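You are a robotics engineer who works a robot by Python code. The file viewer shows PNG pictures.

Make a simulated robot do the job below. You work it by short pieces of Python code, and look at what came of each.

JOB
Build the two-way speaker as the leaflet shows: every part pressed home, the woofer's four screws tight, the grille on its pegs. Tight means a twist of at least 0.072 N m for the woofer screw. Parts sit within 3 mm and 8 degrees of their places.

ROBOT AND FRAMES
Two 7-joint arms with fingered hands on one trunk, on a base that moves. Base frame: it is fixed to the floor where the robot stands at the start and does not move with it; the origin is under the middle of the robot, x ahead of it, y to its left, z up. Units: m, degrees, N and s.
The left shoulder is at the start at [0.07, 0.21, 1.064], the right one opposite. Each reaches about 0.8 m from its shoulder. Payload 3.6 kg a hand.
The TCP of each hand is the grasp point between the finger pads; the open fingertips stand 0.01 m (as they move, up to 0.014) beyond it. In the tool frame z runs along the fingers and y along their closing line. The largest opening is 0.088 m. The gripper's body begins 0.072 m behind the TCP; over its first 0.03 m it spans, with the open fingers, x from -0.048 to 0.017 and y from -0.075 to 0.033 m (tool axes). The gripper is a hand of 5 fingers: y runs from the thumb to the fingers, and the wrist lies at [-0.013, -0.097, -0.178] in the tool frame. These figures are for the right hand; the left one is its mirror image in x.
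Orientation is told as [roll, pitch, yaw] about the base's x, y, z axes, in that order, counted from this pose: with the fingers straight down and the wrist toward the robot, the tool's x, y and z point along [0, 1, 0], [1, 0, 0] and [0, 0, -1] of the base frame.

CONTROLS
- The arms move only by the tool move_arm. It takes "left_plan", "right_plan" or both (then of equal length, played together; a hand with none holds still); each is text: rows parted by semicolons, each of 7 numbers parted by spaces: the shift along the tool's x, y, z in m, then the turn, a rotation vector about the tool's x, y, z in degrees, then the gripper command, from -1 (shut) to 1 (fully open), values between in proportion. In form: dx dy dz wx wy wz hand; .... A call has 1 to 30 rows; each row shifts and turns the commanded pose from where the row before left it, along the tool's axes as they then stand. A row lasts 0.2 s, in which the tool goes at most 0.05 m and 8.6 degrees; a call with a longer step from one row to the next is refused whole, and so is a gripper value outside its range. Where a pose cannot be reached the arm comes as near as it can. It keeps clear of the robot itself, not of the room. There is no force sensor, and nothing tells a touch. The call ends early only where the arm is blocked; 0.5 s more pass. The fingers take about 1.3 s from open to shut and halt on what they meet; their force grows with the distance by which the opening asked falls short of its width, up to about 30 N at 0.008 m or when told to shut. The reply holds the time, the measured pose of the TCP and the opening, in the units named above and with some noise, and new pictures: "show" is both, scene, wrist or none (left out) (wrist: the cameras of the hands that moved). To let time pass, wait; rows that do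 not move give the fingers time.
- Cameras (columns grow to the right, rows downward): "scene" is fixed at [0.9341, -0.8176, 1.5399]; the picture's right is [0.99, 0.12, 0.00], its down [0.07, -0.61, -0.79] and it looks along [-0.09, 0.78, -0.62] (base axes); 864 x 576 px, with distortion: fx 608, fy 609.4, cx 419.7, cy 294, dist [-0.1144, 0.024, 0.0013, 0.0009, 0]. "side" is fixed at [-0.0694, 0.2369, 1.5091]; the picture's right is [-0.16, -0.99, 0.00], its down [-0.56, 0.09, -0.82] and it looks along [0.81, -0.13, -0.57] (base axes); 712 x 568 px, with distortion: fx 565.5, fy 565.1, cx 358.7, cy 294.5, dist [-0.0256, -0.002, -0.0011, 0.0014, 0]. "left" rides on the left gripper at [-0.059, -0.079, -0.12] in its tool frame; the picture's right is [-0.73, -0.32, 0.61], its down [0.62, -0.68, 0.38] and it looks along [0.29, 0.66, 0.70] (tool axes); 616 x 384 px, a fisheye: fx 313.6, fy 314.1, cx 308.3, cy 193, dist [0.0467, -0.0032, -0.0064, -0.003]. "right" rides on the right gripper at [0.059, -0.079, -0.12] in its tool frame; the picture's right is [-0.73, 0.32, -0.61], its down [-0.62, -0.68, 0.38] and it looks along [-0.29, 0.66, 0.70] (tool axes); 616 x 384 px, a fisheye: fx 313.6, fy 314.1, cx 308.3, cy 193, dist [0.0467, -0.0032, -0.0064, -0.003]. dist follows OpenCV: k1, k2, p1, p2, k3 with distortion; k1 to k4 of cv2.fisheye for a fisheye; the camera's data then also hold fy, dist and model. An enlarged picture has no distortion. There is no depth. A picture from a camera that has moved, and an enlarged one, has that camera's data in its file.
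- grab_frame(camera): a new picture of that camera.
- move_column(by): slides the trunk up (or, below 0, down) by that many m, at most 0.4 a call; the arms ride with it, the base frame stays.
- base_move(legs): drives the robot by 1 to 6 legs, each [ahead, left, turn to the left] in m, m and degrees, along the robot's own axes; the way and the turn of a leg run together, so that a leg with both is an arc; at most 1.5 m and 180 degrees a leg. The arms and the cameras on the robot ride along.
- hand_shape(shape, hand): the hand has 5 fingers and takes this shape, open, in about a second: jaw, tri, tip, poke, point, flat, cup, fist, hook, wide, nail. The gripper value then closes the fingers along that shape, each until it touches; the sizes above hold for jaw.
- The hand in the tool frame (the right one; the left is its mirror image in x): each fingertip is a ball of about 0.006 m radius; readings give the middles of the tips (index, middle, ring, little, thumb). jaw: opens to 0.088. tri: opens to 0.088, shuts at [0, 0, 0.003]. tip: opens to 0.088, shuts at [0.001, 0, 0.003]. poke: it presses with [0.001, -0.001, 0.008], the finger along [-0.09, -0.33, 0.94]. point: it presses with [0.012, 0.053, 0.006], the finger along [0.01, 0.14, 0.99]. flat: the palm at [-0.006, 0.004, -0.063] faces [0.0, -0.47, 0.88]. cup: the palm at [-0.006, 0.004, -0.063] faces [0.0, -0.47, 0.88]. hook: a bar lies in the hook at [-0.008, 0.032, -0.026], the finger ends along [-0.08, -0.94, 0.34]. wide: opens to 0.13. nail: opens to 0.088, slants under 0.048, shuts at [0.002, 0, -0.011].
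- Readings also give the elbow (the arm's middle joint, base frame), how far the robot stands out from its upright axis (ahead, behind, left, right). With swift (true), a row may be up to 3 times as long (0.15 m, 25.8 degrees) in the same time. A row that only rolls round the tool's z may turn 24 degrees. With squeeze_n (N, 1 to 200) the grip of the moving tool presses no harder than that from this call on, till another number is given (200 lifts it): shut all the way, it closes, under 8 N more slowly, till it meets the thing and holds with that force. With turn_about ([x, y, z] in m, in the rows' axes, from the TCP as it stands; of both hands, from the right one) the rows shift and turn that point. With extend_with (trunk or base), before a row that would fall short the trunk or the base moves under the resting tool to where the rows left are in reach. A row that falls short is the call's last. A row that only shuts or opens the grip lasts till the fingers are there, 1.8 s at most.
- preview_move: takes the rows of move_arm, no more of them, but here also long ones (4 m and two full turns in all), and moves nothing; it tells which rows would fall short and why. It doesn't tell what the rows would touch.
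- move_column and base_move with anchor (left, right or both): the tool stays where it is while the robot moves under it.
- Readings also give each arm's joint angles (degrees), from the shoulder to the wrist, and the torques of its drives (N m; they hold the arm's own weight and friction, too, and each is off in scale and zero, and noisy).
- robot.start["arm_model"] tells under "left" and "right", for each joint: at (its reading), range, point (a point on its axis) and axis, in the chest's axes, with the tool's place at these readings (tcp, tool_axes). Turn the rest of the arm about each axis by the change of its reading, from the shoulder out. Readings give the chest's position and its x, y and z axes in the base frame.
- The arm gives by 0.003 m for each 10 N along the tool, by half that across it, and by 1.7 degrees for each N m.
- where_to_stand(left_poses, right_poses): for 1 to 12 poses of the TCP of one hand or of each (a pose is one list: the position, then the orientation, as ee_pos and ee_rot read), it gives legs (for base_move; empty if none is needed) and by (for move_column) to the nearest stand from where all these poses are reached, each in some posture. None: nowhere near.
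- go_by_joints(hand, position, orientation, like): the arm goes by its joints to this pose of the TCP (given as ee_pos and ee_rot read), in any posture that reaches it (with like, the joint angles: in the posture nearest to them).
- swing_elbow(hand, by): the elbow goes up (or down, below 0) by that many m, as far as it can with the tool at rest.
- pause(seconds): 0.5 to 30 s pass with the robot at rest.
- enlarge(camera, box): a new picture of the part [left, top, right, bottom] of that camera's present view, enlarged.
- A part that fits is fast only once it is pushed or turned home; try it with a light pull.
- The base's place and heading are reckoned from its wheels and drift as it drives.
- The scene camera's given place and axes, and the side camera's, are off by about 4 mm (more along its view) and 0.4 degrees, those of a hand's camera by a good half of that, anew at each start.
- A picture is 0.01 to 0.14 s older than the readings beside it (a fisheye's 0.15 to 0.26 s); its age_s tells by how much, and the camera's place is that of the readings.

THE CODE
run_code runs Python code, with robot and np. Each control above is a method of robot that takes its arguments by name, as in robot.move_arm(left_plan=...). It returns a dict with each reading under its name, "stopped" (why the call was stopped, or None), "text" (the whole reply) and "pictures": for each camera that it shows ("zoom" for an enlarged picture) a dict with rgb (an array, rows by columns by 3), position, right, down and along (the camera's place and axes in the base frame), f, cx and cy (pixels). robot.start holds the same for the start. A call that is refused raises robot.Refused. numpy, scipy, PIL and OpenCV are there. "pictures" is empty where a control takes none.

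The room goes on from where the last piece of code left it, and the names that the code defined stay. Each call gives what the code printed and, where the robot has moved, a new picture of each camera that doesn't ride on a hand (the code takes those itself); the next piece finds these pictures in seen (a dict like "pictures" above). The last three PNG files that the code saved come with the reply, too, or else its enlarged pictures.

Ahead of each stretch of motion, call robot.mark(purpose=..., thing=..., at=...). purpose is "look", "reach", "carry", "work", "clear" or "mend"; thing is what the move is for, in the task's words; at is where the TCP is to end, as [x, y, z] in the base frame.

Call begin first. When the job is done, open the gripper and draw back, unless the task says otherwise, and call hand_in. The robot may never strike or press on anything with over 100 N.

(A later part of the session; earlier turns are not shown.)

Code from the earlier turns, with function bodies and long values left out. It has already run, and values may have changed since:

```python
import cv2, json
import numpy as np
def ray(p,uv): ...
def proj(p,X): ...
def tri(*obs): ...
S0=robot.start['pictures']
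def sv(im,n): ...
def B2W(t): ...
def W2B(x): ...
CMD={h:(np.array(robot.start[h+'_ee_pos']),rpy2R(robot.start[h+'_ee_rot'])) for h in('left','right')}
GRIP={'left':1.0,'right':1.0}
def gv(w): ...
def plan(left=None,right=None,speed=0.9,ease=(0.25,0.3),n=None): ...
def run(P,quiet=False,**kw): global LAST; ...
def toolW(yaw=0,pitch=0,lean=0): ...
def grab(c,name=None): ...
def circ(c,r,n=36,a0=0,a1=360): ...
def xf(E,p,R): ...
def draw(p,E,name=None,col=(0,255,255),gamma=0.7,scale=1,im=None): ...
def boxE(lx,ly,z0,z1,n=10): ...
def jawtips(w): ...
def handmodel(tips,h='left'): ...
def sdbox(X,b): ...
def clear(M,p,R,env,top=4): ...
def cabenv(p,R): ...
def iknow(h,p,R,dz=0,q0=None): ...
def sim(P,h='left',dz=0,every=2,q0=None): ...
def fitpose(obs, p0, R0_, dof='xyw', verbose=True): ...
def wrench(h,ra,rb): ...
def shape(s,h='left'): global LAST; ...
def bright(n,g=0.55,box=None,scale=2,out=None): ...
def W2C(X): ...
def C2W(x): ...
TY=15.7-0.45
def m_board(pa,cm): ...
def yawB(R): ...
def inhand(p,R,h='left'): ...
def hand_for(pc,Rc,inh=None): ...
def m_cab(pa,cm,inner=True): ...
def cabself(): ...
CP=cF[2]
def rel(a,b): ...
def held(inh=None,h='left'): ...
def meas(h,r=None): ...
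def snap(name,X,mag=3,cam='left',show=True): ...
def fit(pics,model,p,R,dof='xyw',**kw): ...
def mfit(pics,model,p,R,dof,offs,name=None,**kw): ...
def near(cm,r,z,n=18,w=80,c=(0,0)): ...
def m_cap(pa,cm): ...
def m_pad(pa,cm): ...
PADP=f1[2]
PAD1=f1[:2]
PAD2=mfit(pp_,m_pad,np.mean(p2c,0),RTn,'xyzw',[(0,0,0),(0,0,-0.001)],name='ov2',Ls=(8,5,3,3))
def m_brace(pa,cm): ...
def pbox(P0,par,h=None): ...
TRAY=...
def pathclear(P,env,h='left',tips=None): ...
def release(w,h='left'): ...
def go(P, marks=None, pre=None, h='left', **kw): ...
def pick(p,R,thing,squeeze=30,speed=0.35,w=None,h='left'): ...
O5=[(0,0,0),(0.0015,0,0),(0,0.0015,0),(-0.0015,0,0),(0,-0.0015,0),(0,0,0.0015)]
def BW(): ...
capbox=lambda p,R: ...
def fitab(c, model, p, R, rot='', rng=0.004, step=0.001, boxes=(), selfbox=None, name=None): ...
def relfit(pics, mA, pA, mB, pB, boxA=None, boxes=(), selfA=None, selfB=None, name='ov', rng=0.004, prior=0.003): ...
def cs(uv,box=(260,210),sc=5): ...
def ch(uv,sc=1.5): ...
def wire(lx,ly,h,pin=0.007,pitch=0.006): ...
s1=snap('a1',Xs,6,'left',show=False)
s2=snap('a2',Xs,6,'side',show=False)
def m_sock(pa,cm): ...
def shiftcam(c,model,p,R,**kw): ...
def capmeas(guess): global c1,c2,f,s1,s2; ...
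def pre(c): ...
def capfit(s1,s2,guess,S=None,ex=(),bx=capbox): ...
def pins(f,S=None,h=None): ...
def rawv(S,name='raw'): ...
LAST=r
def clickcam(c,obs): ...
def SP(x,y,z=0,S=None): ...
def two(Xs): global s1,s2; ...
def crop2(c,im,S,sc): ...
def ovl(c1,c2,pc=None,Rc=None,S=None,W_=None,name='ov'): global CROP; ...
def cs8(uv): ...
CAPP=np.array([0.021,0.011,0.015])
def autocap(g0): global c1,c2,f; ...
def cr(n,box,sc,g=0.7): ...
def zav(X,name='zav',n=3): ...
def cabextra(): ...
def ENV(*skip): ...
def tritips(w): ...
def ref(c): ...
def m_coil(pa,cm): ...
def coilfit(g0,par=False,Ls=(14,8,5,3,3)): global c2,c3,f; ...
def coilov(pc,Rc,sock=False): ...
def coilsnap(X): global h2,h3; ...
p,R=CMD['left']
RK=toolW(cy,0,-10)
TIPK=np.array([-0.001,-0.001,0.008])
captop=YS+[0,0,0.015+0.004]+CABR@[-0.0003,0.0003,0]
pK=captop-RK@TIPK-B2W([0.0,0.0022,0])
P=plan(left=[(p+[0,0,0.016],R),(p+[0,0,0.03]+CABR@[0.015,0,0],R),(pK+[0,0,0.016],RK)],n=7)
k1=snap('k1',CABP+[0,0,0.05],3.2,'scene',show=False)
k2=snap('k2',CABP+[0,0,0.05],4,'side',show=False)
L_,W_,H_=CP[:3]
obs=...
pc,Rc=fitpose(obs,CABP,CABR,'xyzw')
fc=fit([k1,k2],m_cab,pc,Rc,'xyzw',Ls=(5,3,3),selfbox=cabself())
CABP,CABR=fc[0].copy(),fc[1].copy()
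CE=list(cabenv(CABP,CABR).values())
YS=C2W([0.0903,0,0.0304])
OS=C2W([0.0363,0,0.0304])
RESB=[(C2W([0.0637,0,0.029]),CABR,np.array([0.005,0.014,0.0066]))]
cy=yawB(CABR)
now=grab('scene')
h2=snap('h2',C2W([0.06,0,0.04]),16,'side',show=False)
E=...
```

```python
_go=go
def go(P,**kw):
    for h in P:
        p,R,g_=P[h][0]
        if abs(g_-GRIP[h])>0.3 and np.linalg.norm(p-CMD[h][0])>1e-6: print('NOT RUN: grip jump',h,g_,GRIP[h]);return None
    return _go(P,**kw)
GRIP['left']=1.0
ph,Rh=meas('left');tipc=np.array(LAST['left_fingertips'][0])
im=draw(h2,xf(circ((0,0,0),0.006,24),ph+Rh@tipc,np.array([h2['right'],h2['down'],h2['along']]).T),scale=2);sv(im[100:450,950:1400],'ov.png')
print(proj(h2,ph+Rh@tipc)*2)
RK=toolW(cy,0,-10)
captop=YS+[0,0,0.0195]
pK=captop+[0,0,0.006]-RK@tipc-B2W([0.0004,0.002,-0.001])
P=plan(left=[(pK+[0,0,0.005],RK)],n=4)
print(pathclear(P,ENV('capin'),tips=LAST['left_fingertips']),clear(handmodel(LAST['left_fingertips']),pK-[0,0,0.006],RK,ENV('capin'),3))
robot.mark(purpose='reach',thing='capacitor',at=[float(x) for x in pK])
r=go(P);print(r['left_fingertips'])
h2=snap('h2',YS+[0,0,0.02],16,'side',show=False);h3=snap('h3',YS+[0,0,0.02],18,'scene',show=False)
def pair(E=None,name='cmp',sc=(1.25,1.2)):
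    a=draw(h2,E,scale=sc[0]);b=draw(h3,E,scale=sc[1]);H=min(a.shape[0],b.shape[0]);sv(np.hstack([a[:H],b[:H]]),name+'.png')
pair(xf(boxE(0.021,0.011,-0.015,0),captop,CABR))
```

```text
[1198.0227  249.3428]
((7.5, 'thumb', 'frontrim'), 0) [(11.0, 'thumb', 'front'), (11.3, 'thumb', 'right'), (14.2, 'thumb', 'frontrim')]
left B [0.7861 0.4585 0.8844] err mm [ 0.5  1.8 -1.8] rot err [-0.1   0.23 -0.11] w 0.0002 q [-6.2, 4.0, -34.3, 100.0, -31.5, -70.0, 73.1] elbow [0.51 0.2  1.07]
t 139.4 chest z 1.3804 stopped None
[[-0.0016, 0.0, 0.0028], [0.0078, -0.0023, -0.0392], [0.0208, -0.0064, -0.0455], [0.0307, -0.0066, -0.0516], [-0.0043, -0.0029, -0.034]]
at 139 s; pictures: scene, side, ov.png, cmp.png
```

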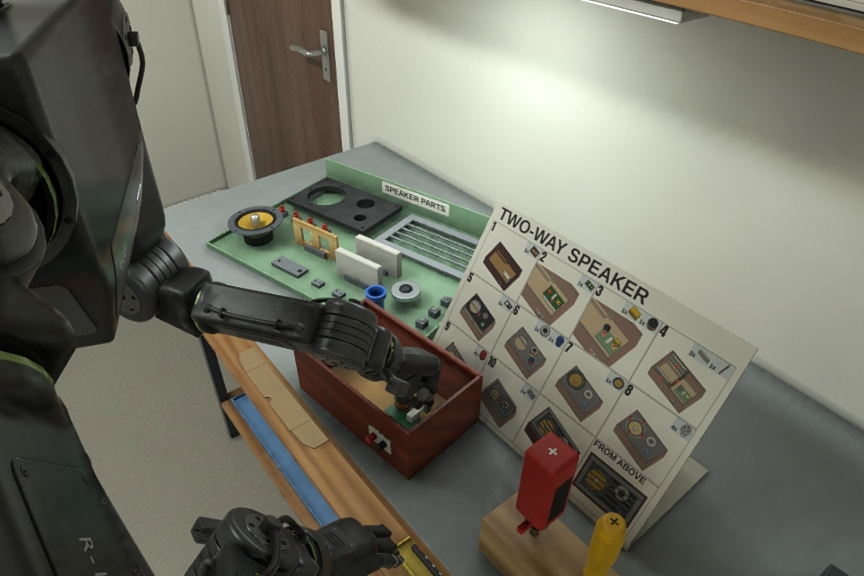

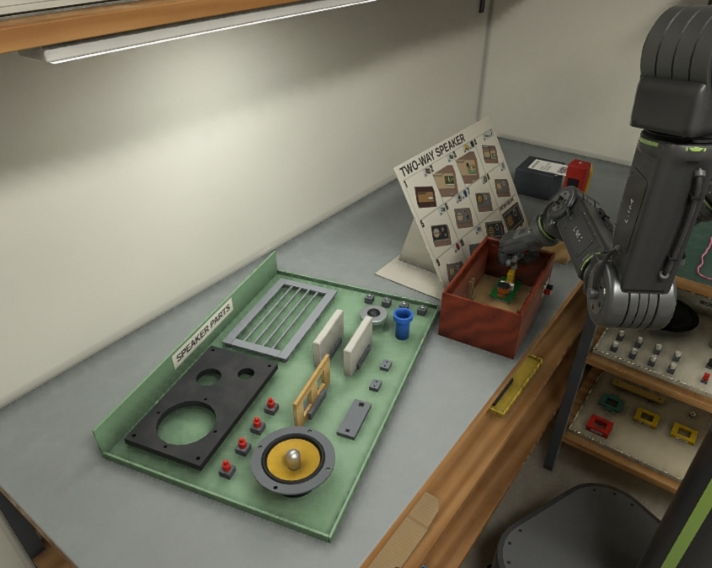

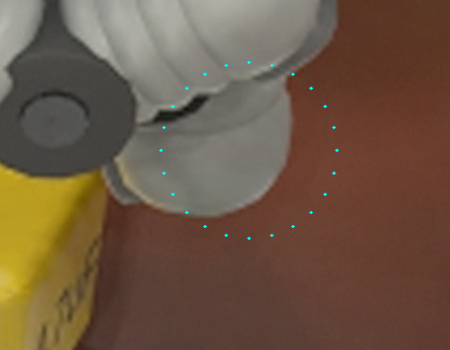

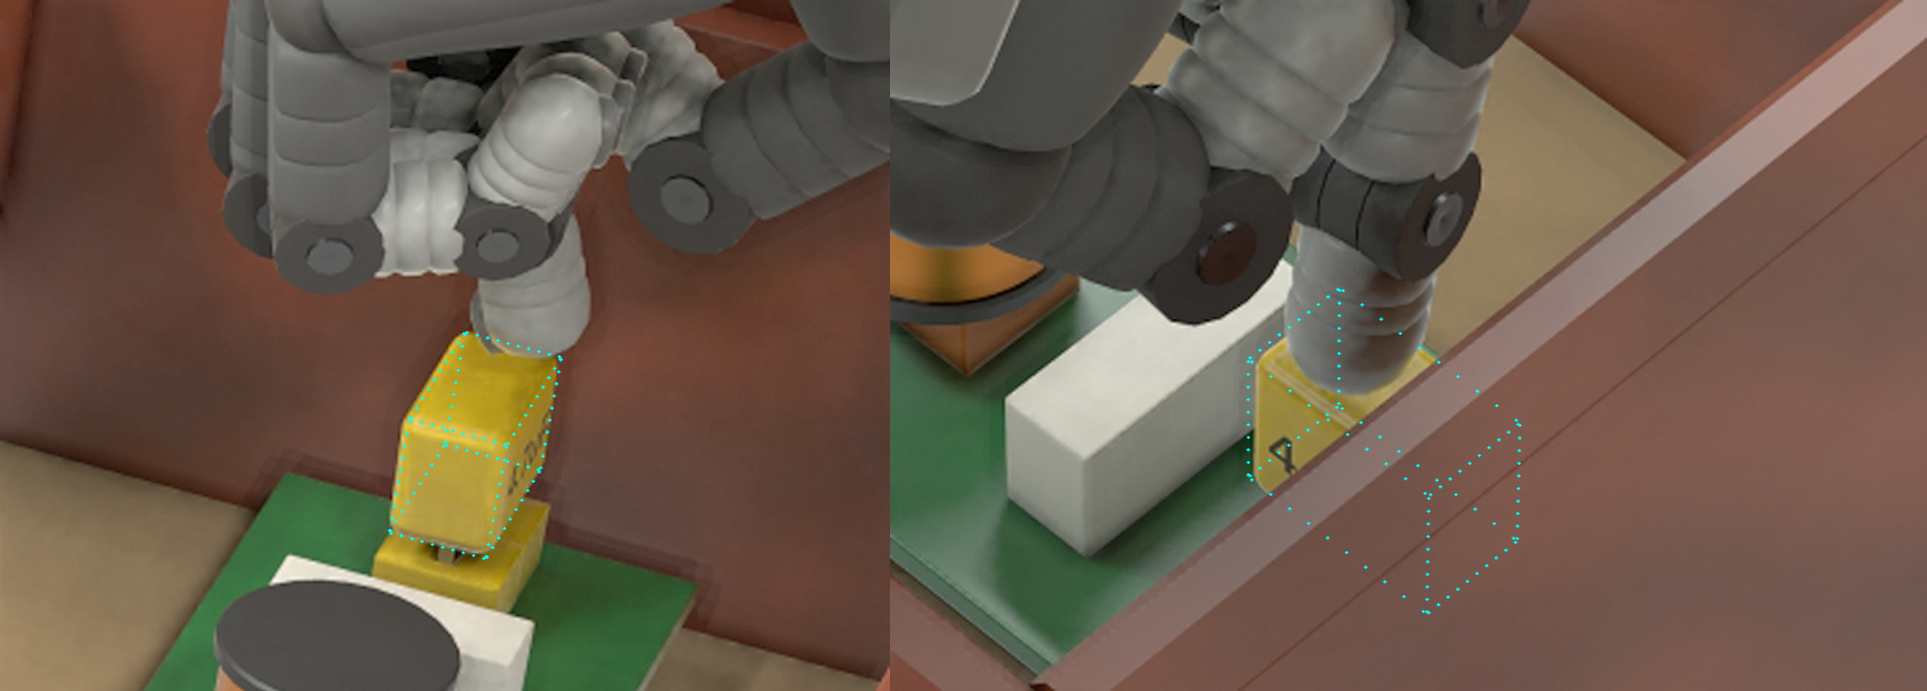

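```python
Xb,e=tri((h2,ch((536,303),1.25)),(h3,ch((1357-890,326),1.2)));d=(Xb-captop)@CABR;print(np.round(d*1000,1),e)
ph,Rh=meas('left');print('ball in tool',np.round((Xb-ph)@Rh,4))
p,R=CMD['left'];r0=LAST
p1=p-CABR@[d[0],d[1],0]-[0,0,d[2]-0.006-0.001]
print(W2B(p1-p))
rows=[(p+(p1-p)*[0.7,0.7,0.4],R,1),(p1,R,1)]+[(p1-[0,0,0.001+z],R,1) for z in(0.002,0.005,0.008,0.0105,0.012)]
robot.mark(purpose='work',thing='capacitor',at=[float(x) for x in rows[-1][0]])
r=go({'left':rows});print(wrench('left',r0,r),r['left_fingertips'][0])
h2=snap('h2',YS+[0,0,0.02],16,'side',show=False);h3=snap('h3',YS+[0,0,0.02],18,'scene',show=False)
pair(xf(boxE(0.021,0.011,-0.015,0),YS+[0,0,0.015],CABR))
```

```text
[ 0.6 -3.8 11.8] [0.0001 0.0001]
ball in tool [-0.0022  0.0015  0.0029]
[-0.0011  0.0037 -0.0048]
left B [0.7851 0.4638 0.8744] err mm [0.6 3.3 6. ] rot err [ 0.42 -0.13 -0.05] w 0.0002 q [-5.5, 4.0, -33.8, 97.2, -31.6, -67.5, 74.2] elbow [0.51 0.21 1.07]
t 141.0 chest z 1.3805 stopped None
(array([  2.4009,  -2.0089, -17.2835]), array([0.0429, 0.1182, 0.3572])) [-0.0016, -0.0019, 0.0028]
at 141 s; pictures: scene, side, cmp.png
```

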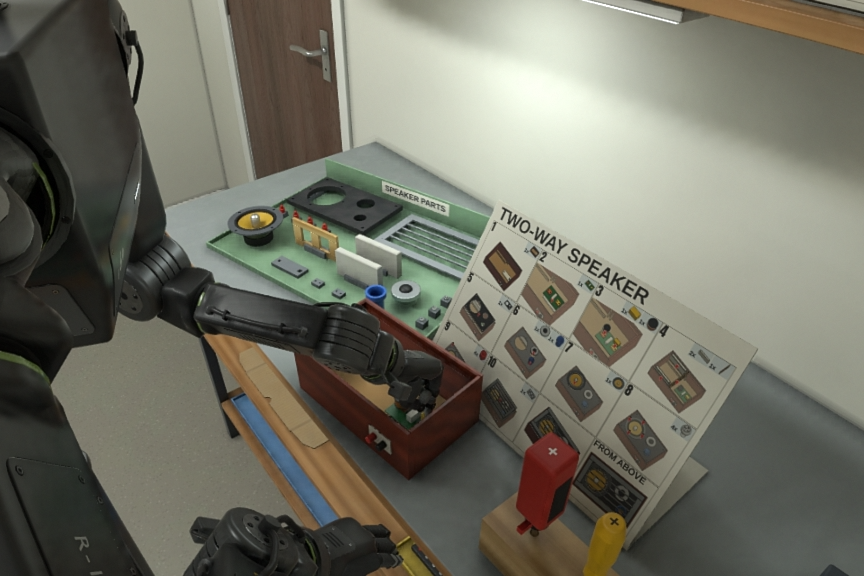

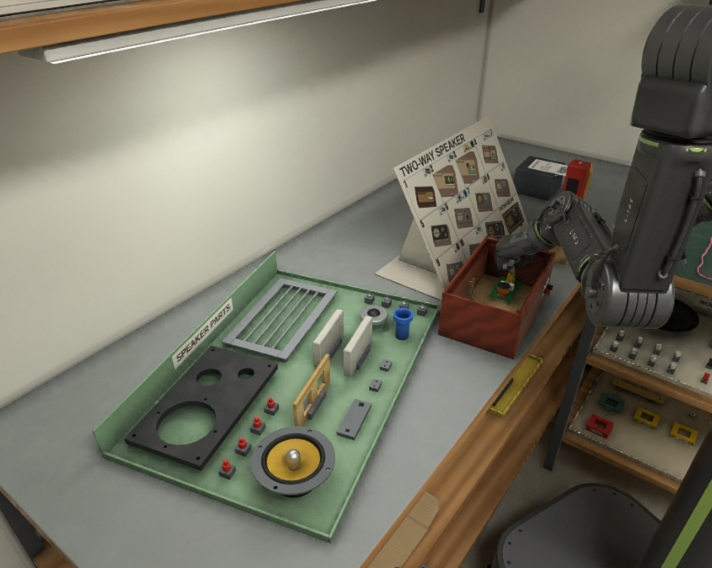

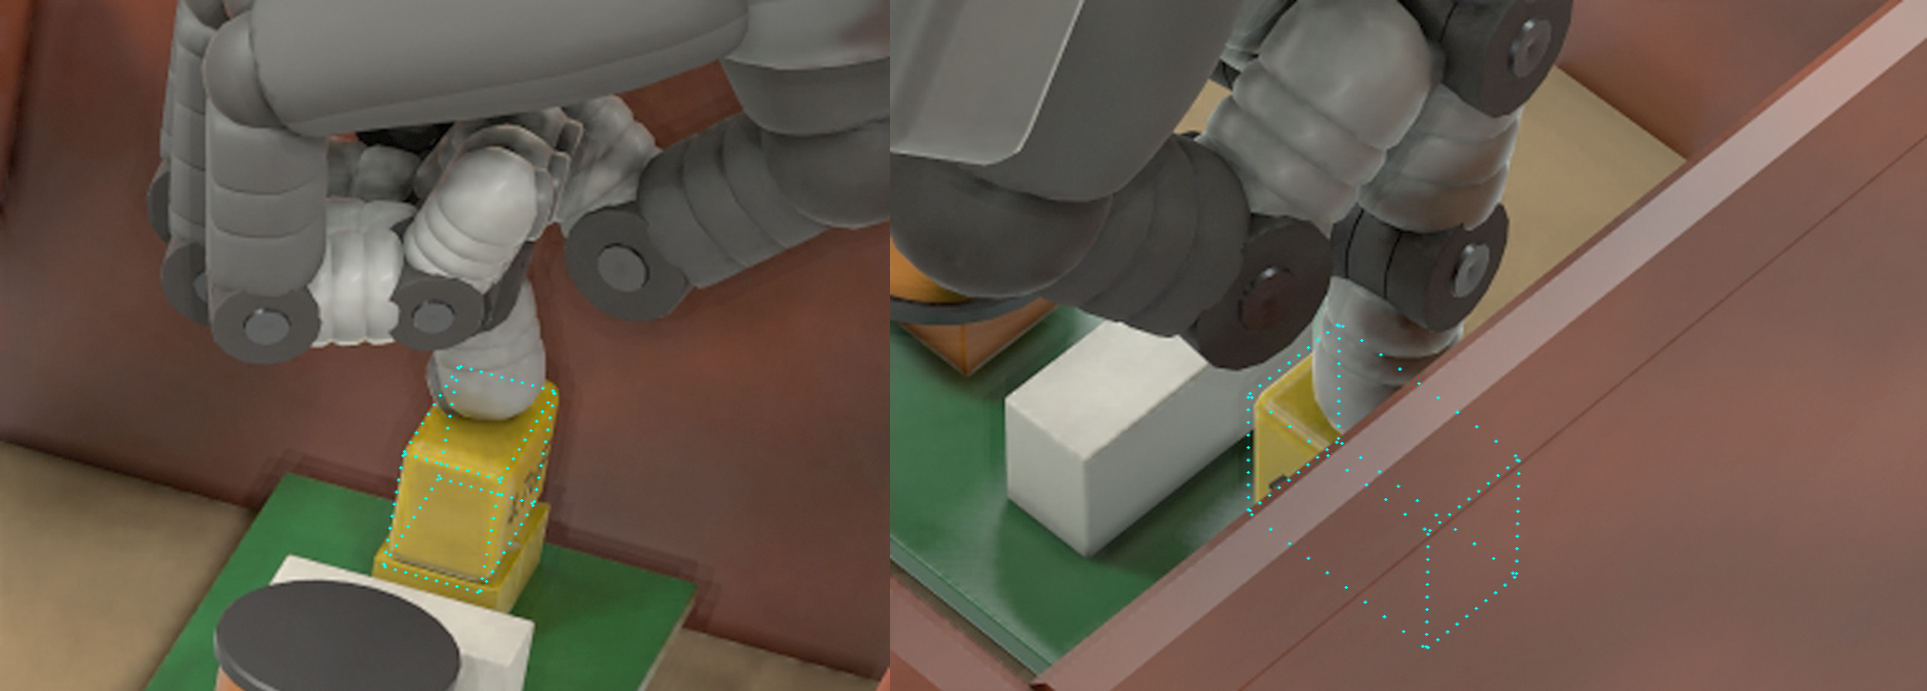

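```python
h2=snap('h2',YS+[0,0,0.004],16,'side',show=False)
c2=shiftcam(h2,m_sock,YS,CABR,boxes=capbox(YS+[0,0,0.015],CABR)+RESB,rng=0.0015)
fa=fitab(c2,m_cap,YS+[0,0,0.015],CABR,rng=0.002);print(np.round((fa[0][0]-YS)@CABR*1000,2),fa[2])
u,v=proj(c2,YS+[0,0,0.006]).astype(int)
im=draw(c2,None,scale=4);im2=draw(c2,np.vstack([fa[3],xf(m_sock([],(c2['position']-YS)@CABR),YS,CABR)]),scale=4)
sl=np.s_[(v-110)*4:(v+110)*4,(u-100)*4:(u+100)*4];sv(np.hstack([im[sl],im2[sl]]),'cmp.png')
```

```text
side shift [ 0.36 -0.29  0.48] inl 1.00
[ 0.08  0.17 15.19] 0.8260869565217391
at 141 s; pictures: cmp.png
```

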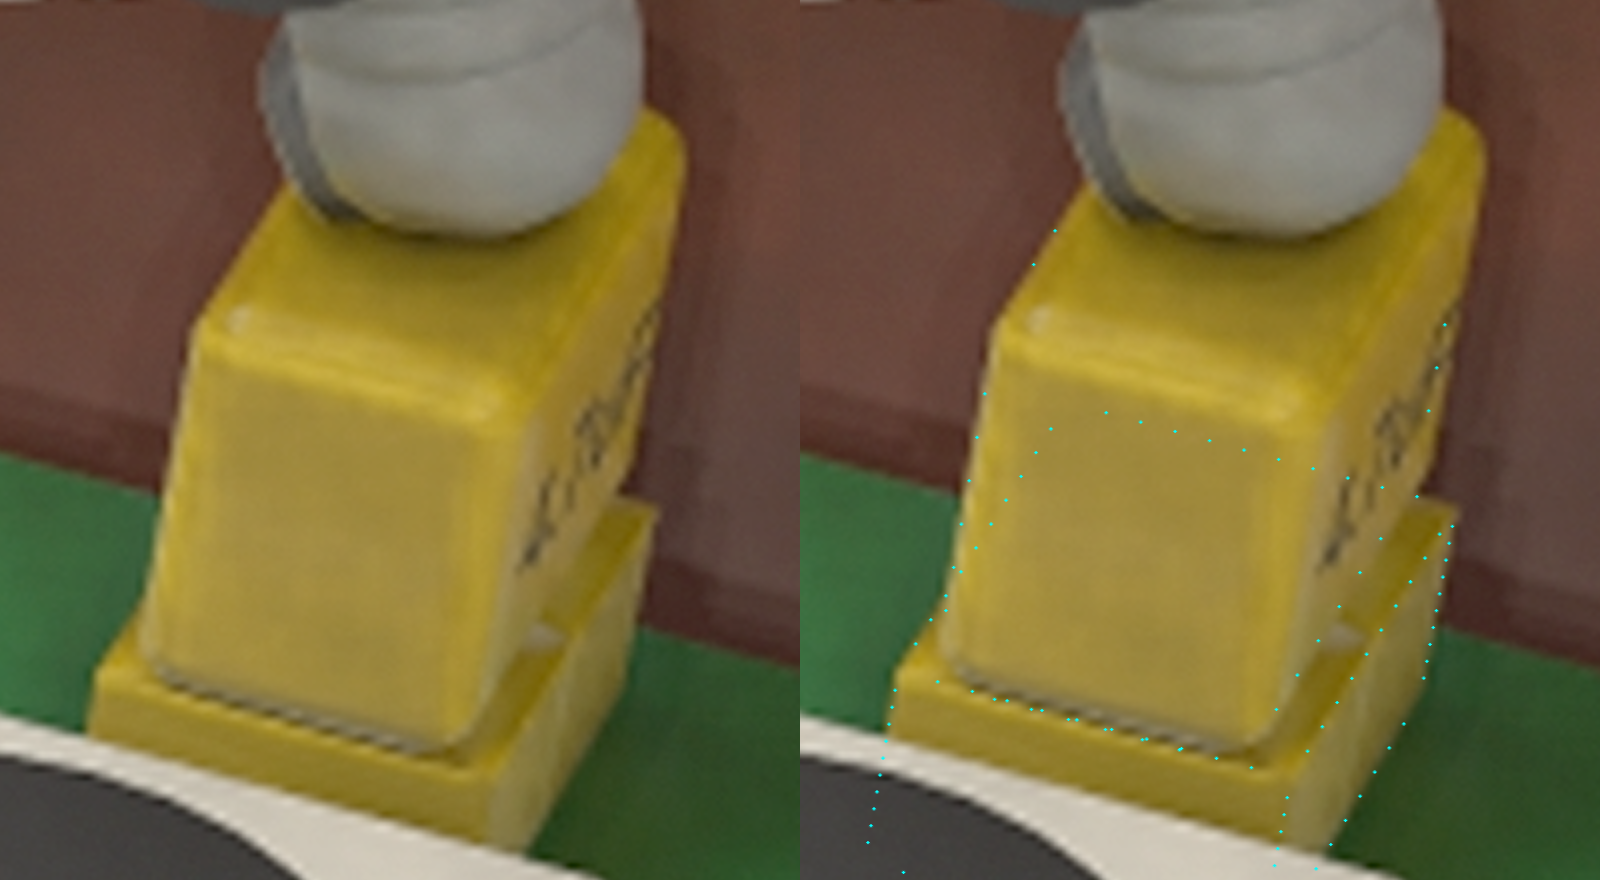

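```python
p,R=CMD['left']
print(W2B(PAD1[0]),W2B(PAD2[0]),PADP,yawB(PAD1[1]),yawB(PAD2[1]))
for nm,PD in(('pad1',PAD1),('pad2',PAD2)):
  for pit,lean in((0,0),(0,-5),(5,0)):
    Rp=toolW(TY,pit,lean);pp_=PD[0]+[0,0,-0.0055]-Rp@[0.002,0,0.003]
    a=iknow('left',pp_,Rp);print(nm,pit,lean,np.round(a[0]),round(a[1],4),clear(handmodel(jawtips(0.03)),pp_,Rp,ENV(nm),2))
for s in(1,-1):
    Rq=toolW(cy,0,0);pq=C2W([-0.059,s*0.055,0.112-0.0055])-Rq@[0.002,0,0.003]
    a=iknow('left',pq,Rq);print(s,np.round(a[0]),round(a[1],4),clear(handmodel(jawtips(0.014)),pq,Rq,ENV(),2))
```

```text
[0.4135 0.5917 0.8819] [0.3983 0.6476 0.882 ] [0.1072 0.0134 0.0558] 15.247884232623296 15.236609175678508
pad1 0 0 [-18.  44.  -4.  96.   8. -51.  62.] 0.0 [(13.6, 'ring', 'pad2'), (14.0, 'middle', 'pad2')]
pad1 0 -5 [-20.  46.  -4.  95.  11. -45.  65.] 0.0 [(12.9, 'ring', 'pad2'), (13.8, 'middle', 'pad2')]
pad1 5 0 [-20.  43.  -5.  97.  -1. -49.  68.] 0.0 [(15.5, 'ring', 'pad2'), (15.9, 'middle', 'pad2')]
pad2 0 0 [ -6.  44.  -7.  83.  14. -48.  54.] 0.0001 [(14.4, 'thumb', 'pad1'), (47.0, 'index', 'trayfloor')]
pad2 0 -5 [ -8.  47.  -7.  83.  19. -42.  56.] 0.0 [(14.4, 'thumb', 'pad1'), (46.4, 'middle', 'trayfloor')]
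pad2 5 0 [ -9.  44.  -7.  85.   6. -45.  61.] 0.0 [(12.4, 'thumb', 'pad1'), (45.1, 'thumb', 'trayfloor')]
1 [-12.  22. -22. 118. -16. -79.  60.] 0.0001 [(2.0, 'index', 'backrim'), (2.0, 'middle', 'backrim')]
-1 [-26.  18. -30. 128. -32. -81.  66.] 0.0 [(2.0, 'thumb', 'frontrim'), (14.5, 'thumb', 'front')]
at 141 s; pictures: none, as the robot has not moved
```

```python
p,R=CMD['left']
RP=toolW(TY,2,-6);pG=PAD1[0]+[0,0,-0.006]-RP@[0.004,0,0.003];pH=pG+[0,0,0.035]
P=plan(left=[(p+[0,0,0.035],R),(p+[0,0,0.085]+B2W([-0.03,0,0]),R),(B2W([0.58,0.50,0.975]),toolW(11,1,-8)),(pH+[0,0,0.018]+B2W([0.04,-0.012,0]),RP),(pH,RP)],speed=0.85)
print(len(P['left']),pathclear(P,ENV('capin','coil'),tips=LAST['left_fingertips']),clear(handmodel(jawtips(0.088)),pH,RP,ENV(),2))
robot.mark(purpose='reach',thing='pad',at=[float(x) for x in pG])
r=go(P);r=shape('jaw');GRIP['left']=1.0
k1=snap('k1',C2W([-0.005,0.055,0.04]),14,'scene',show=False);k2=snap('k2',C2W([-0.105,0.055,0.04]),14,'scene',show=False);k3=snap('k3',C2W([0.0,0.0,0.04]),7,'side',show=False)
a=draw(k2,None,scale=1.1,gamma=0.55);b=draw(k1,None,scale=1.1,gamma=0.55);sv(np.hstack([a,b]),'cmp.png');bright('k3',0.6,scale=1.6)
```

```text
14 ((9.7, 'thumb', 'front'), 0) [(24.1, 'middle', 'pad2'), (25.6, 'index', 'pad2')]
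left B [0.4178 0.5945 0.9129] err mm [ 0.7  1.9 -1.3] rot err [ 0.15 -0.08  0.26] w 0.0002 q [-22.5, 33.1, 11.7, 102.9, 12.0, -51.1, 47.3] elbow [0.33 0.21 1.14]
t 145.0 chest z 1.3807 stopped None
jaw 0.0798 [[-0.0045, 0.0421, 0.0047], [0.0096, 0.0464, 0.0045], [0.0236, 0.0446, 0.002], [0.0362, 0.0393, -0.0116], [-0.0006, -0.0469, 0.0026]] 145.9
at 146 s; pictures: scene, side, cmp.png, k3_b.png
```

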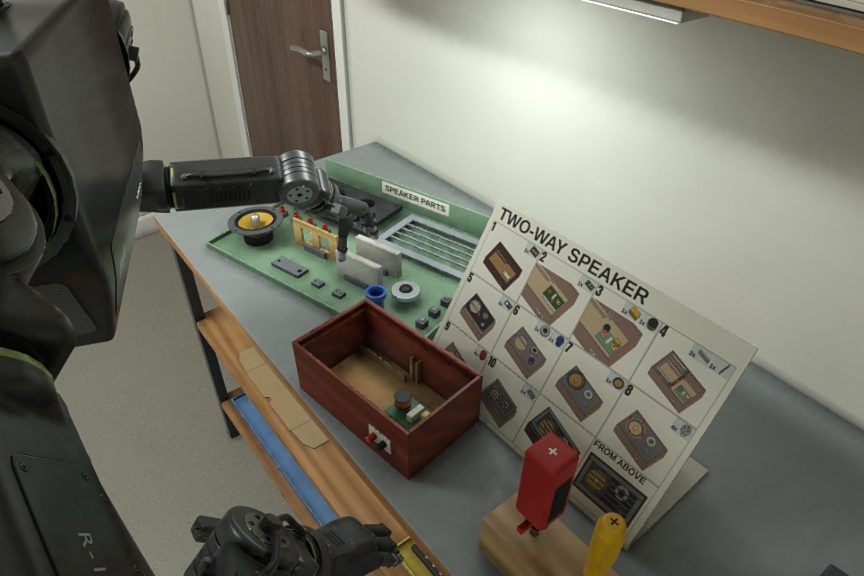

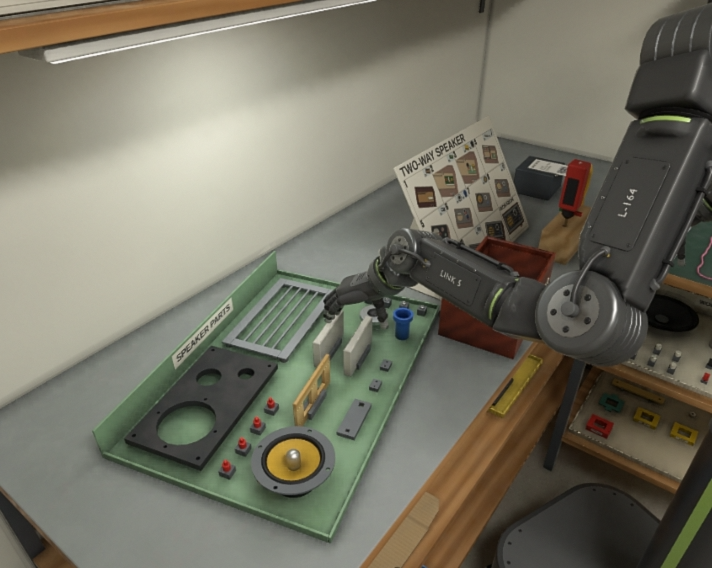

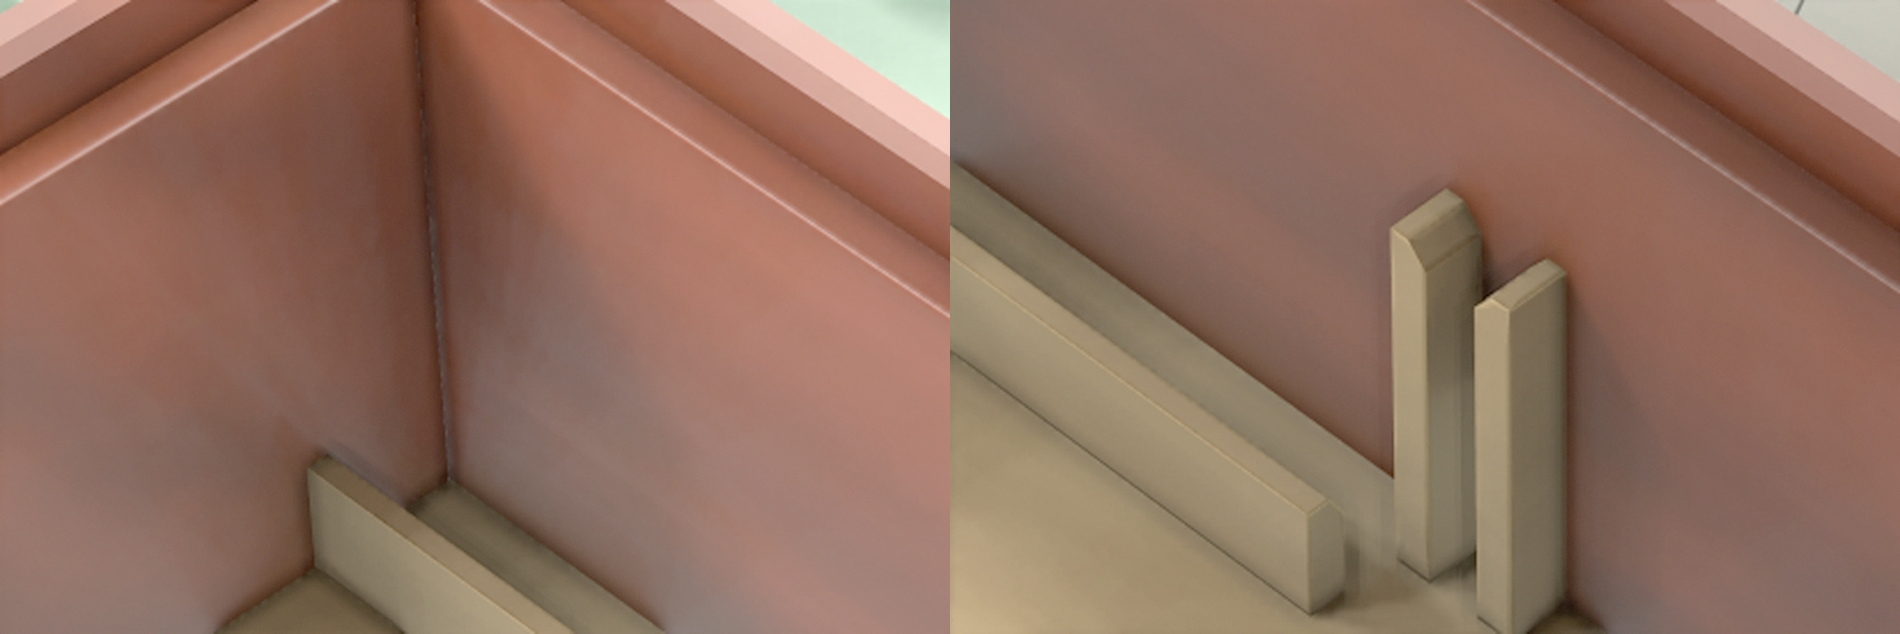

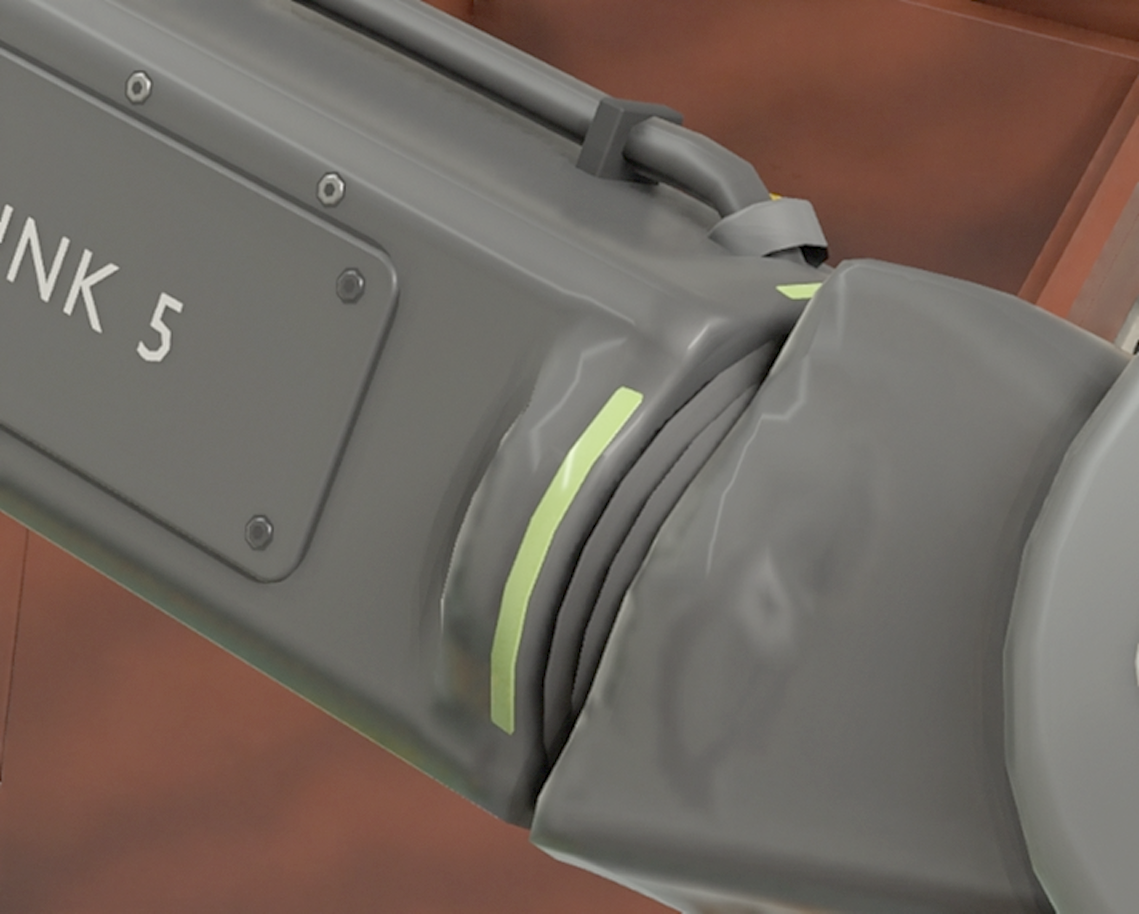

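```python
def onplane(c,uv,ax,val):
    o,d=ray(c,uv);oc=W2C(o);dc=d@CABR;t=(val-oc[ax])/dc[ax];return oc+dc*t
def q1(x,y): return ch((x-950,y),1.1)
def q2(x,y): return ch((x,y),1.1)
fl=0.012;print(CP)
for nm,c,uv in(('rail end fb',k1,q1(1311,613)),('rail end bb',k1,q1(1343,593)),('Lg flb',k1,q1(1397,556)),('Lg frb',k1,q1(1428,581)),('Lg brb',k1,q1(1476,548)),('Rg flb',k1,q1(1478,618)),('Rg brb',k1,q1(1563,600)),('wall foot',k1,q1(1390,475)),('corner',k2,q2(449,482)),('rail left fb',k2,q2(313,567))):
    print(nm,np.round(onplane(c,uv,2,fl)*1000,1))
xr=onplane(k1,q1(1311,613),2,fl)[0];yg=onplane(k1,q1(1397,556),2,fl)[1]
for nm,uv in(('rail top f',q1(1310,514)),('rail top b',q1(1327,500)),('rail chamf',q1(1343,514))): print(nm,np.round(onplane(k1,uv,0,xr)*1000,1))
for nm,uv in(('Lg top fl',q1(1391,229)),('Lg top fr',q1(1408,240)),('Lg chamf',q1(1425,271)),('Rg top fr',q1(1508,309))): print(nm,np.round(onplane(k1,uv,1,yg)*1000,1))
h2=snap('h2',PAD1[0]-[0,0,0.028],7,'side',show=False);h3=snap('h3',PAD1[0]-[0,0,0.028],9,'scene',show=False)
pair(xf(boxE(0.108,0.014,-0.058,0),*PAD1))
```

```text
[0.2501 0.1501 0.0993 0.0644 0.0769 0.028  0.0193 0.1118 0.0622 0.0128]
rail end fb [-3.7 42.7 12. ]
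rail end bb [-3.4 47.  12. ]
Lg flb [-3.1 54.7 12. ]
Lg frb [ 1.7 54.4 12. ]
Lg brb [ 1.9 61.3 12. ]
Rg flb [ 9.1 54.4 12. ]
Rg brb [13.6 62.4 12. ]
wall foot [-12.   62.4  12. ]
corner [-112.1   61.8   12. ]
rail left fb [-112.4   42.1   12. ]
rail top f [-3.7 42.9 26.5]
rail top b [-3.7 45.4 26.7]
rail chamf [-3.7 47.6 23. ]
Lg top fl [-3.2 54.7 59.2]
Lg top fr [-0.8 54.7 59.3]
Lg chamf [ 1.6 54.7 56.6]
Rg top fr [13.5 54.7 59.5]
at 148 s; pictures: cmp.png
```

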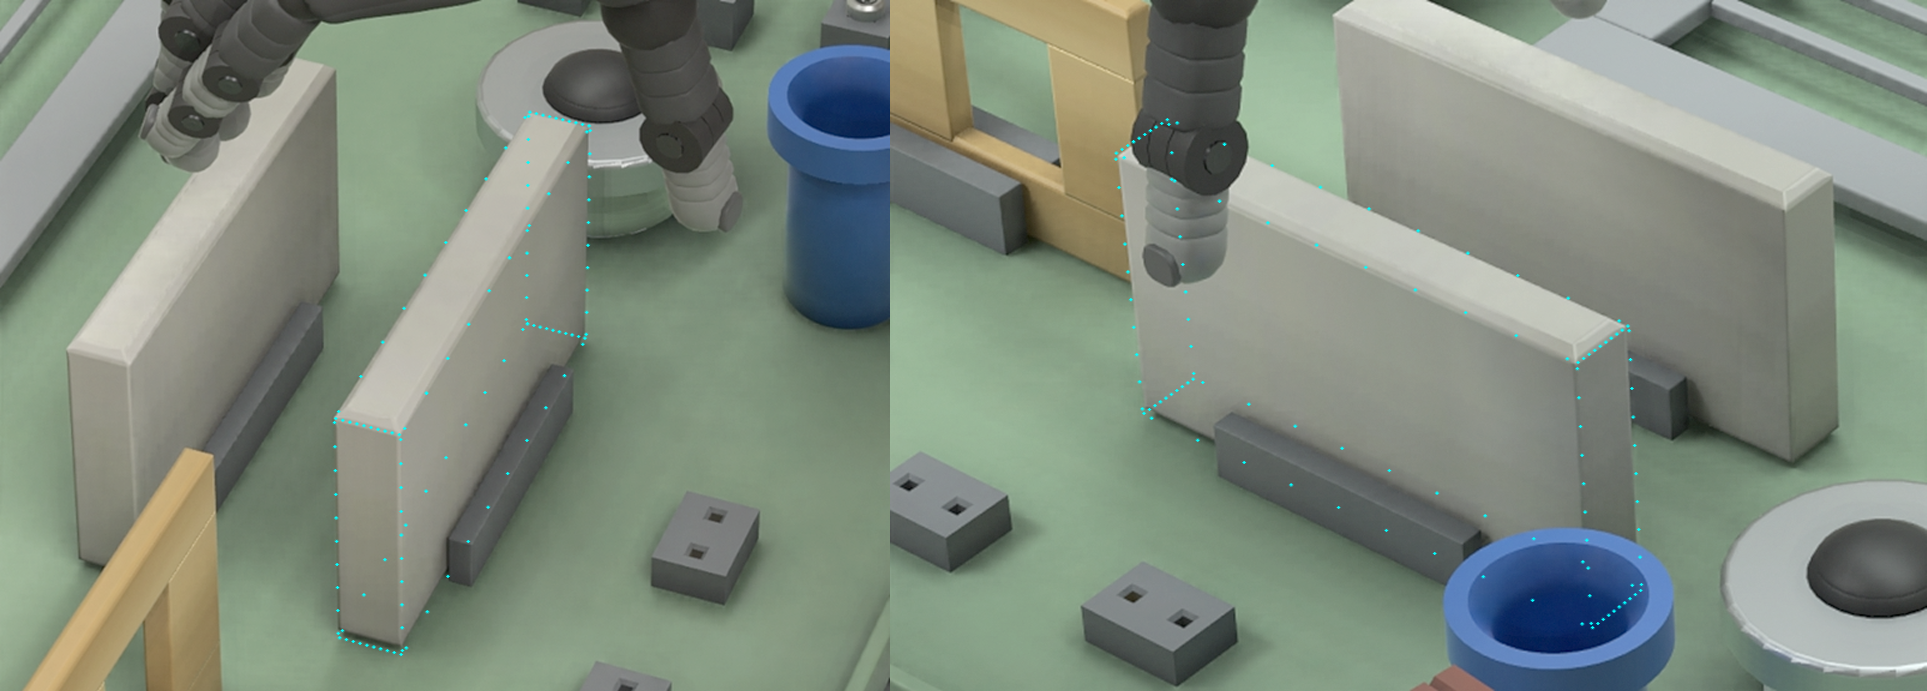

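```python
fP=fit([h2,h3],m_pad,*PAD1,'xyzw',Ls=(5,3,3),boxes=[TRAY['port']]);PAD1=fP[:2]
tg=PAD1[0]+[0,0,-0.0056]-RP@[0.004,0,0.003];pG=tg-B2W([0.0008,0.0012,-0.0012])
P=plan(left=[(pG+[0,0,0.022],RP,gv(0.04)),(pG,RP,gv(0.028))],n=7)
print(pathclear(P,ENV('pad1'),tips=jawtips))
P['left'].append((pG,RP,-1))
robot.mark(purpose='reach',thing='pad',at=[float(x) for x in pG])
r=go(P,squeeze_n=6);print(r['left_fingertips'],W2B(meas('left')[0]-tg))
h2=snap('h2',PAD1[0]-[0,0,0.018],7,'side',show=False);h3=snap('h3',PAD1[0]-[0,0,0.018],9,'scene',show=False)
f=fit([h2,h3],m_pad,*PAD1,'xyzuvw',Ls=(5,3,3),boxes=[TRAY['port']]);print(rel(f[:2],PAD1))
pair(xf(boxE(*PADP[:2],-PADP[2],0),*f[:2]))
```

```text
B [0.4135 0.5917 0.8818] rot [ 0.    0.   15.28] par [] n [59, 30] med|r| 0.33 in 0.89 sd [0.07 0.06 0.09 1.12]
((15.6, 'ring', 'pad2'), 6)
left B [0.4159 0.593  0.8792] err mm [-0.4  1.7 -1.7] rot err [ 0.14 -0.02  0.2 ] w 0.01 q [-20.7, 31.0, 9.7, 96.3, 9.9, -45.6, 46.6] elbow [0.34 0.21 1.13]
t 151.3 chest z 1.3807 stopped None
[[-0.0048, 0.0089, 0.003], [0.0095, 0.01, 0.0023], [0.0229, 0.0093, 0.0], [0.0363, 0.0068, -0.0099], [0.0001, -0.0137, 0.0024]] [-0.0012  0.0005 -0.0005]
B [0.4136 0.5911 0.8819] rot [ 0.47 -0.22 16.65] par [] n [33, 37] med|r| 0.31 in 0.79 sd [0.14 0.13 0.1  4.54 4.24 2.62]
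(array([-0.    , -0.0006,  0.0001]), array([ 0.47, -0.22,  1.37]))
at 151 s; pictures: scene, side, cmp.png
```

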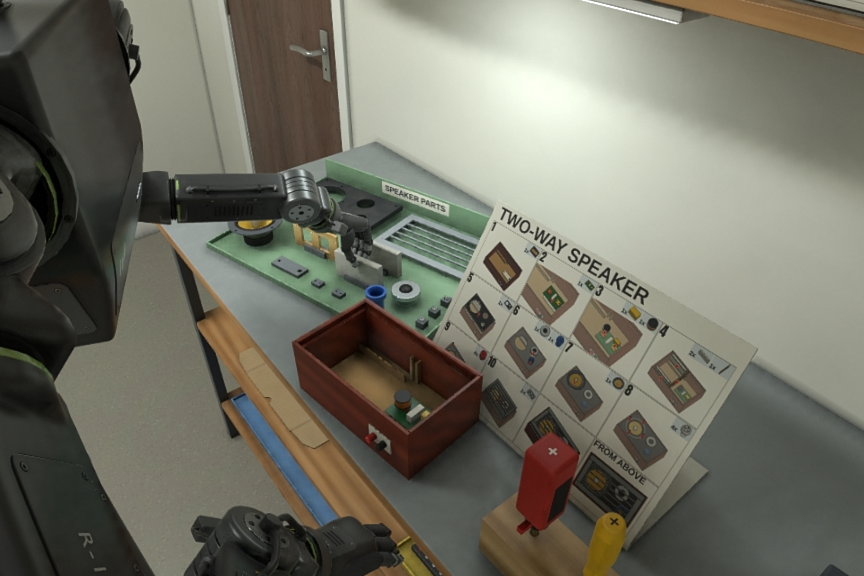

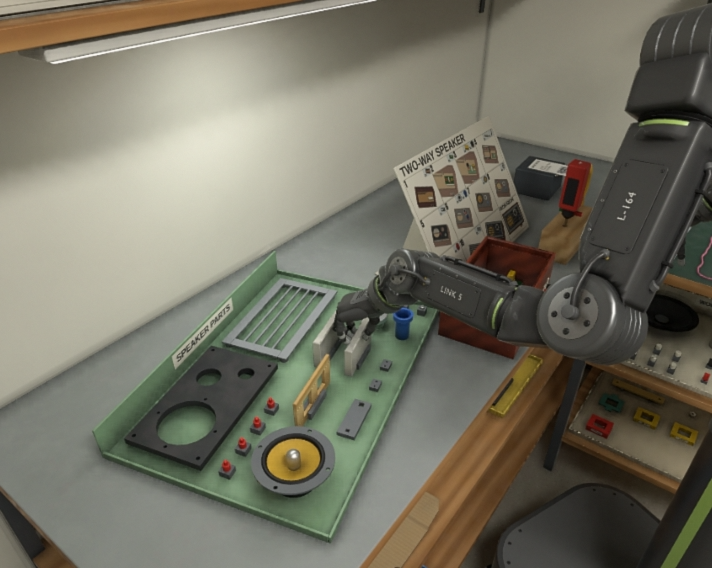

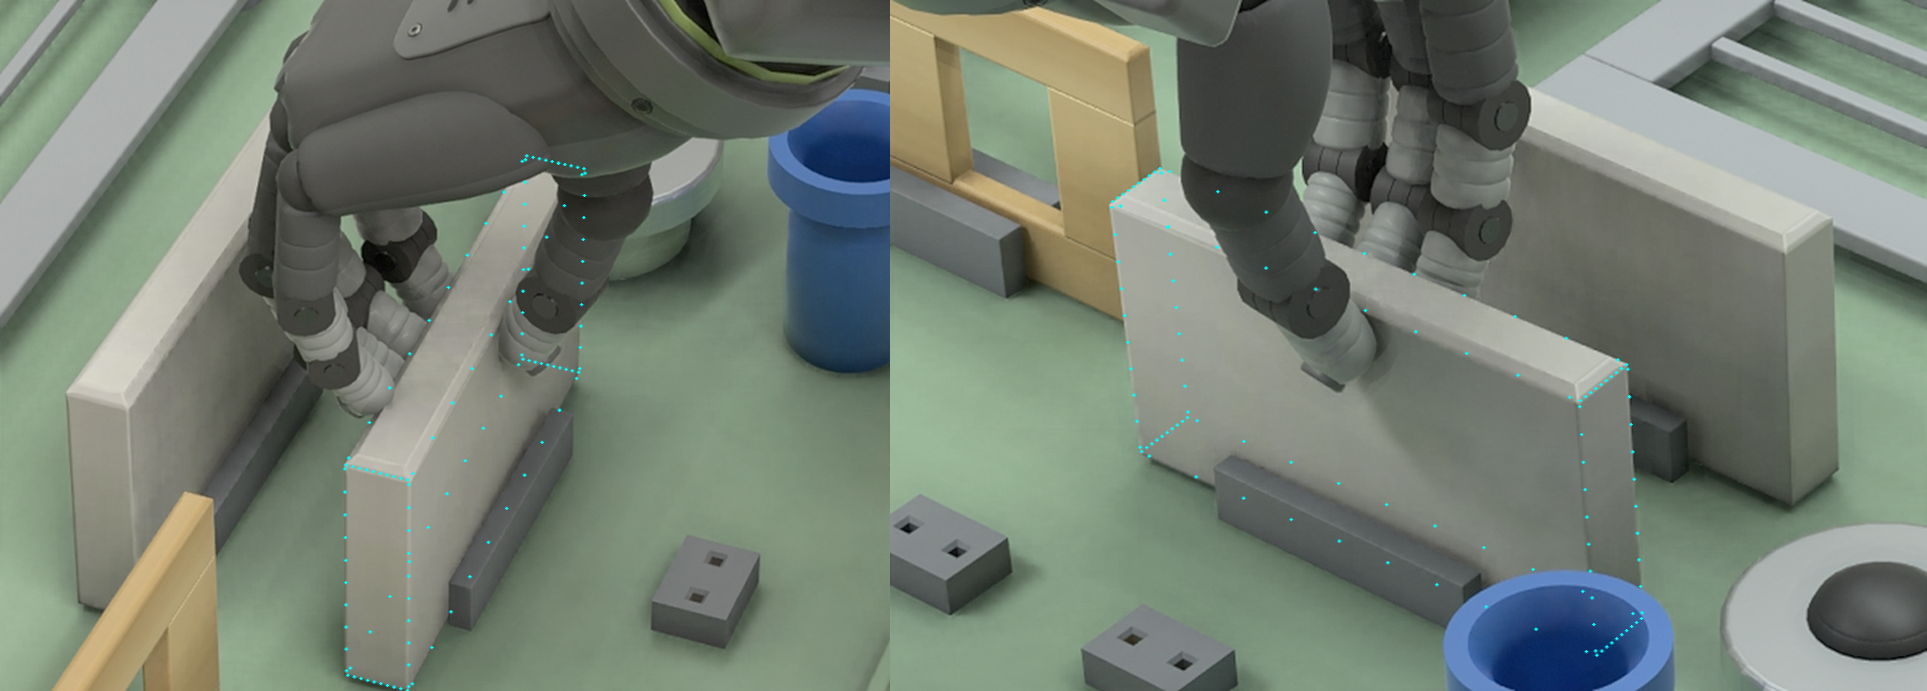

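```python
INH=inhand(*f[:2]);p,R=CMD['left']
PX=-0.0577;PY=0.0549;PH=0.0584
pv,Rv=hand_for(C2W([PX+0.001,PY-0.003,0.0993+0.006+PH]),CABR);pv=pv-B2W([0.0005,0.002,-0.0015])
P=plan(left=[(p+[0,0,0.025],R),(p+[0,0,0.075]+B2W([0.01,-0.005,0]),R),(B2W([0.50,0.555,0.992]),toolW(12,2,-6)),(pv+[0,0,0.008]+B2W([-0.03,0.008,0]),Rv),(pv,Rv)],speed=0.75)
def partclear(P,box,env,skip=0):
    hs=np.array(box[1]);pts=np.array([[x,y,z] for x in np.linspace(-1,1,9) for y in np.linspace(-1,1,3) for z in np.linspace(-1,1,4)])*hs+box[0]
    out=[];prev=CMD['left']
    for i,(pp,RR,_) in enumerate(P['left']):
        for t in(0.5,1):
            q=prev[0]+(pp-prev[0])*t;X=(q+RR@INH[0])+pts@(RR@INH[1]).T
            if i>=skip: out+=[(round(float(sdbox(X,b_).min()*1000),1),k_,i) for k_,b_ in env.items()]
        prev=(pp,RR)
    return sorted(out)[:2]
PADB=([0,0,-0.0284],[0.0535,0.007,0.03])
print(len(P['left']),pathclear(P,ENV('pad1'),tips=LAST['left_fingertips']),partclear(P,PADB,ENV('pad1','trayfloor')))
o=sim(P,every=4)
robot.mark(purpose='carry',thing='pad',at=[float(x) for x in pv-[0,0,0.053]])
r=go(P);print(r['left_fingertips'])
def padsnap(X,m=(6,7)):
    global h2,h3
    h2=snap('h2',X,m[0],'side',show=False);h3=snap('h3',X,m[1],'scene',show=False)
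g0=held();padsnap(g0[0]-[0,0,0.04])
f=mfit([h2,h3],m_pad,*g0,'xyzuvw',O5,Ls=(14,8,5,3,3),boxes=CE);print(rel(f[:2],(CABP,CABR)),rel(g0,(CABP,CABR)))
pair(xf(boxE(*PADP[:2],-PADP[2],0),*f[:2]))
```

```text
11 ((25.8, 'middle', 'pad2'), 0) [(10.5, 'leftrim', 10), (10.9, 'leftrim', 9)]
0 [-21.  32.  10.  99.  11. -48.  47.] elbow [0.335 0.21  1.13 ] wrist [0.413 0.484 1.063] err 0.0
4 [-24.  33.  11. 123.  10. -69.  51.] elbow [0.328 0.203 1.136] wrist [0.472 0.456 1.161] err 0.1
8 [-18.  23. -10. 131.  -8. -79.  53.] elbow [0.387 0.196 1.101] wrist [0.587 0.399 1.163] err 0.2
10 [-16.  19. -15. 129. -14. -80.  54.] elbow [0.41  0.195 1.091] wrist [0.617 0.391 1.155] err 0.0
left B [0.6394 0.498  0.9814] err mm [ 2.3  1.8 -1.2] rot err [0.14 0.26 0.3 ] w 0.0099 q [-16.3, 16.3, -14.0, 129.0, -15.1, -79.6, 51.6] elbow [0.42 0.19 1.09]
t 154.7 chest z 1.3811 stopped None
[[-0.0059, 0.0089, 0.0029], [0.0084, 0.0081, 0.0029], [0.0229, 0.0093, 0.0], [0.0349, 0.005, -0.0096], [0.0001, -0.0137, 0.0024]]
scores [0.85 0.85 0.85 0.84 0.83 0.83] B [0.6354 0.4969 0.9834] rot [-0.02 -0.69 10.01] par [] n [42, 51] med|r| 0.45 in 0.94 sd [0.1  0.15 0.11 3.06 2.94 1.74]
(array([-0.0563,  0.052 ,  0.1632]), array([-0.02, -0.69,  2.7 ])) (array([-0.0549,  0.0514,  0.164 ]), array([0.18, 0.23, 0.3 ]))
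at 155 s; pictures: scene, side, cmp.png
```

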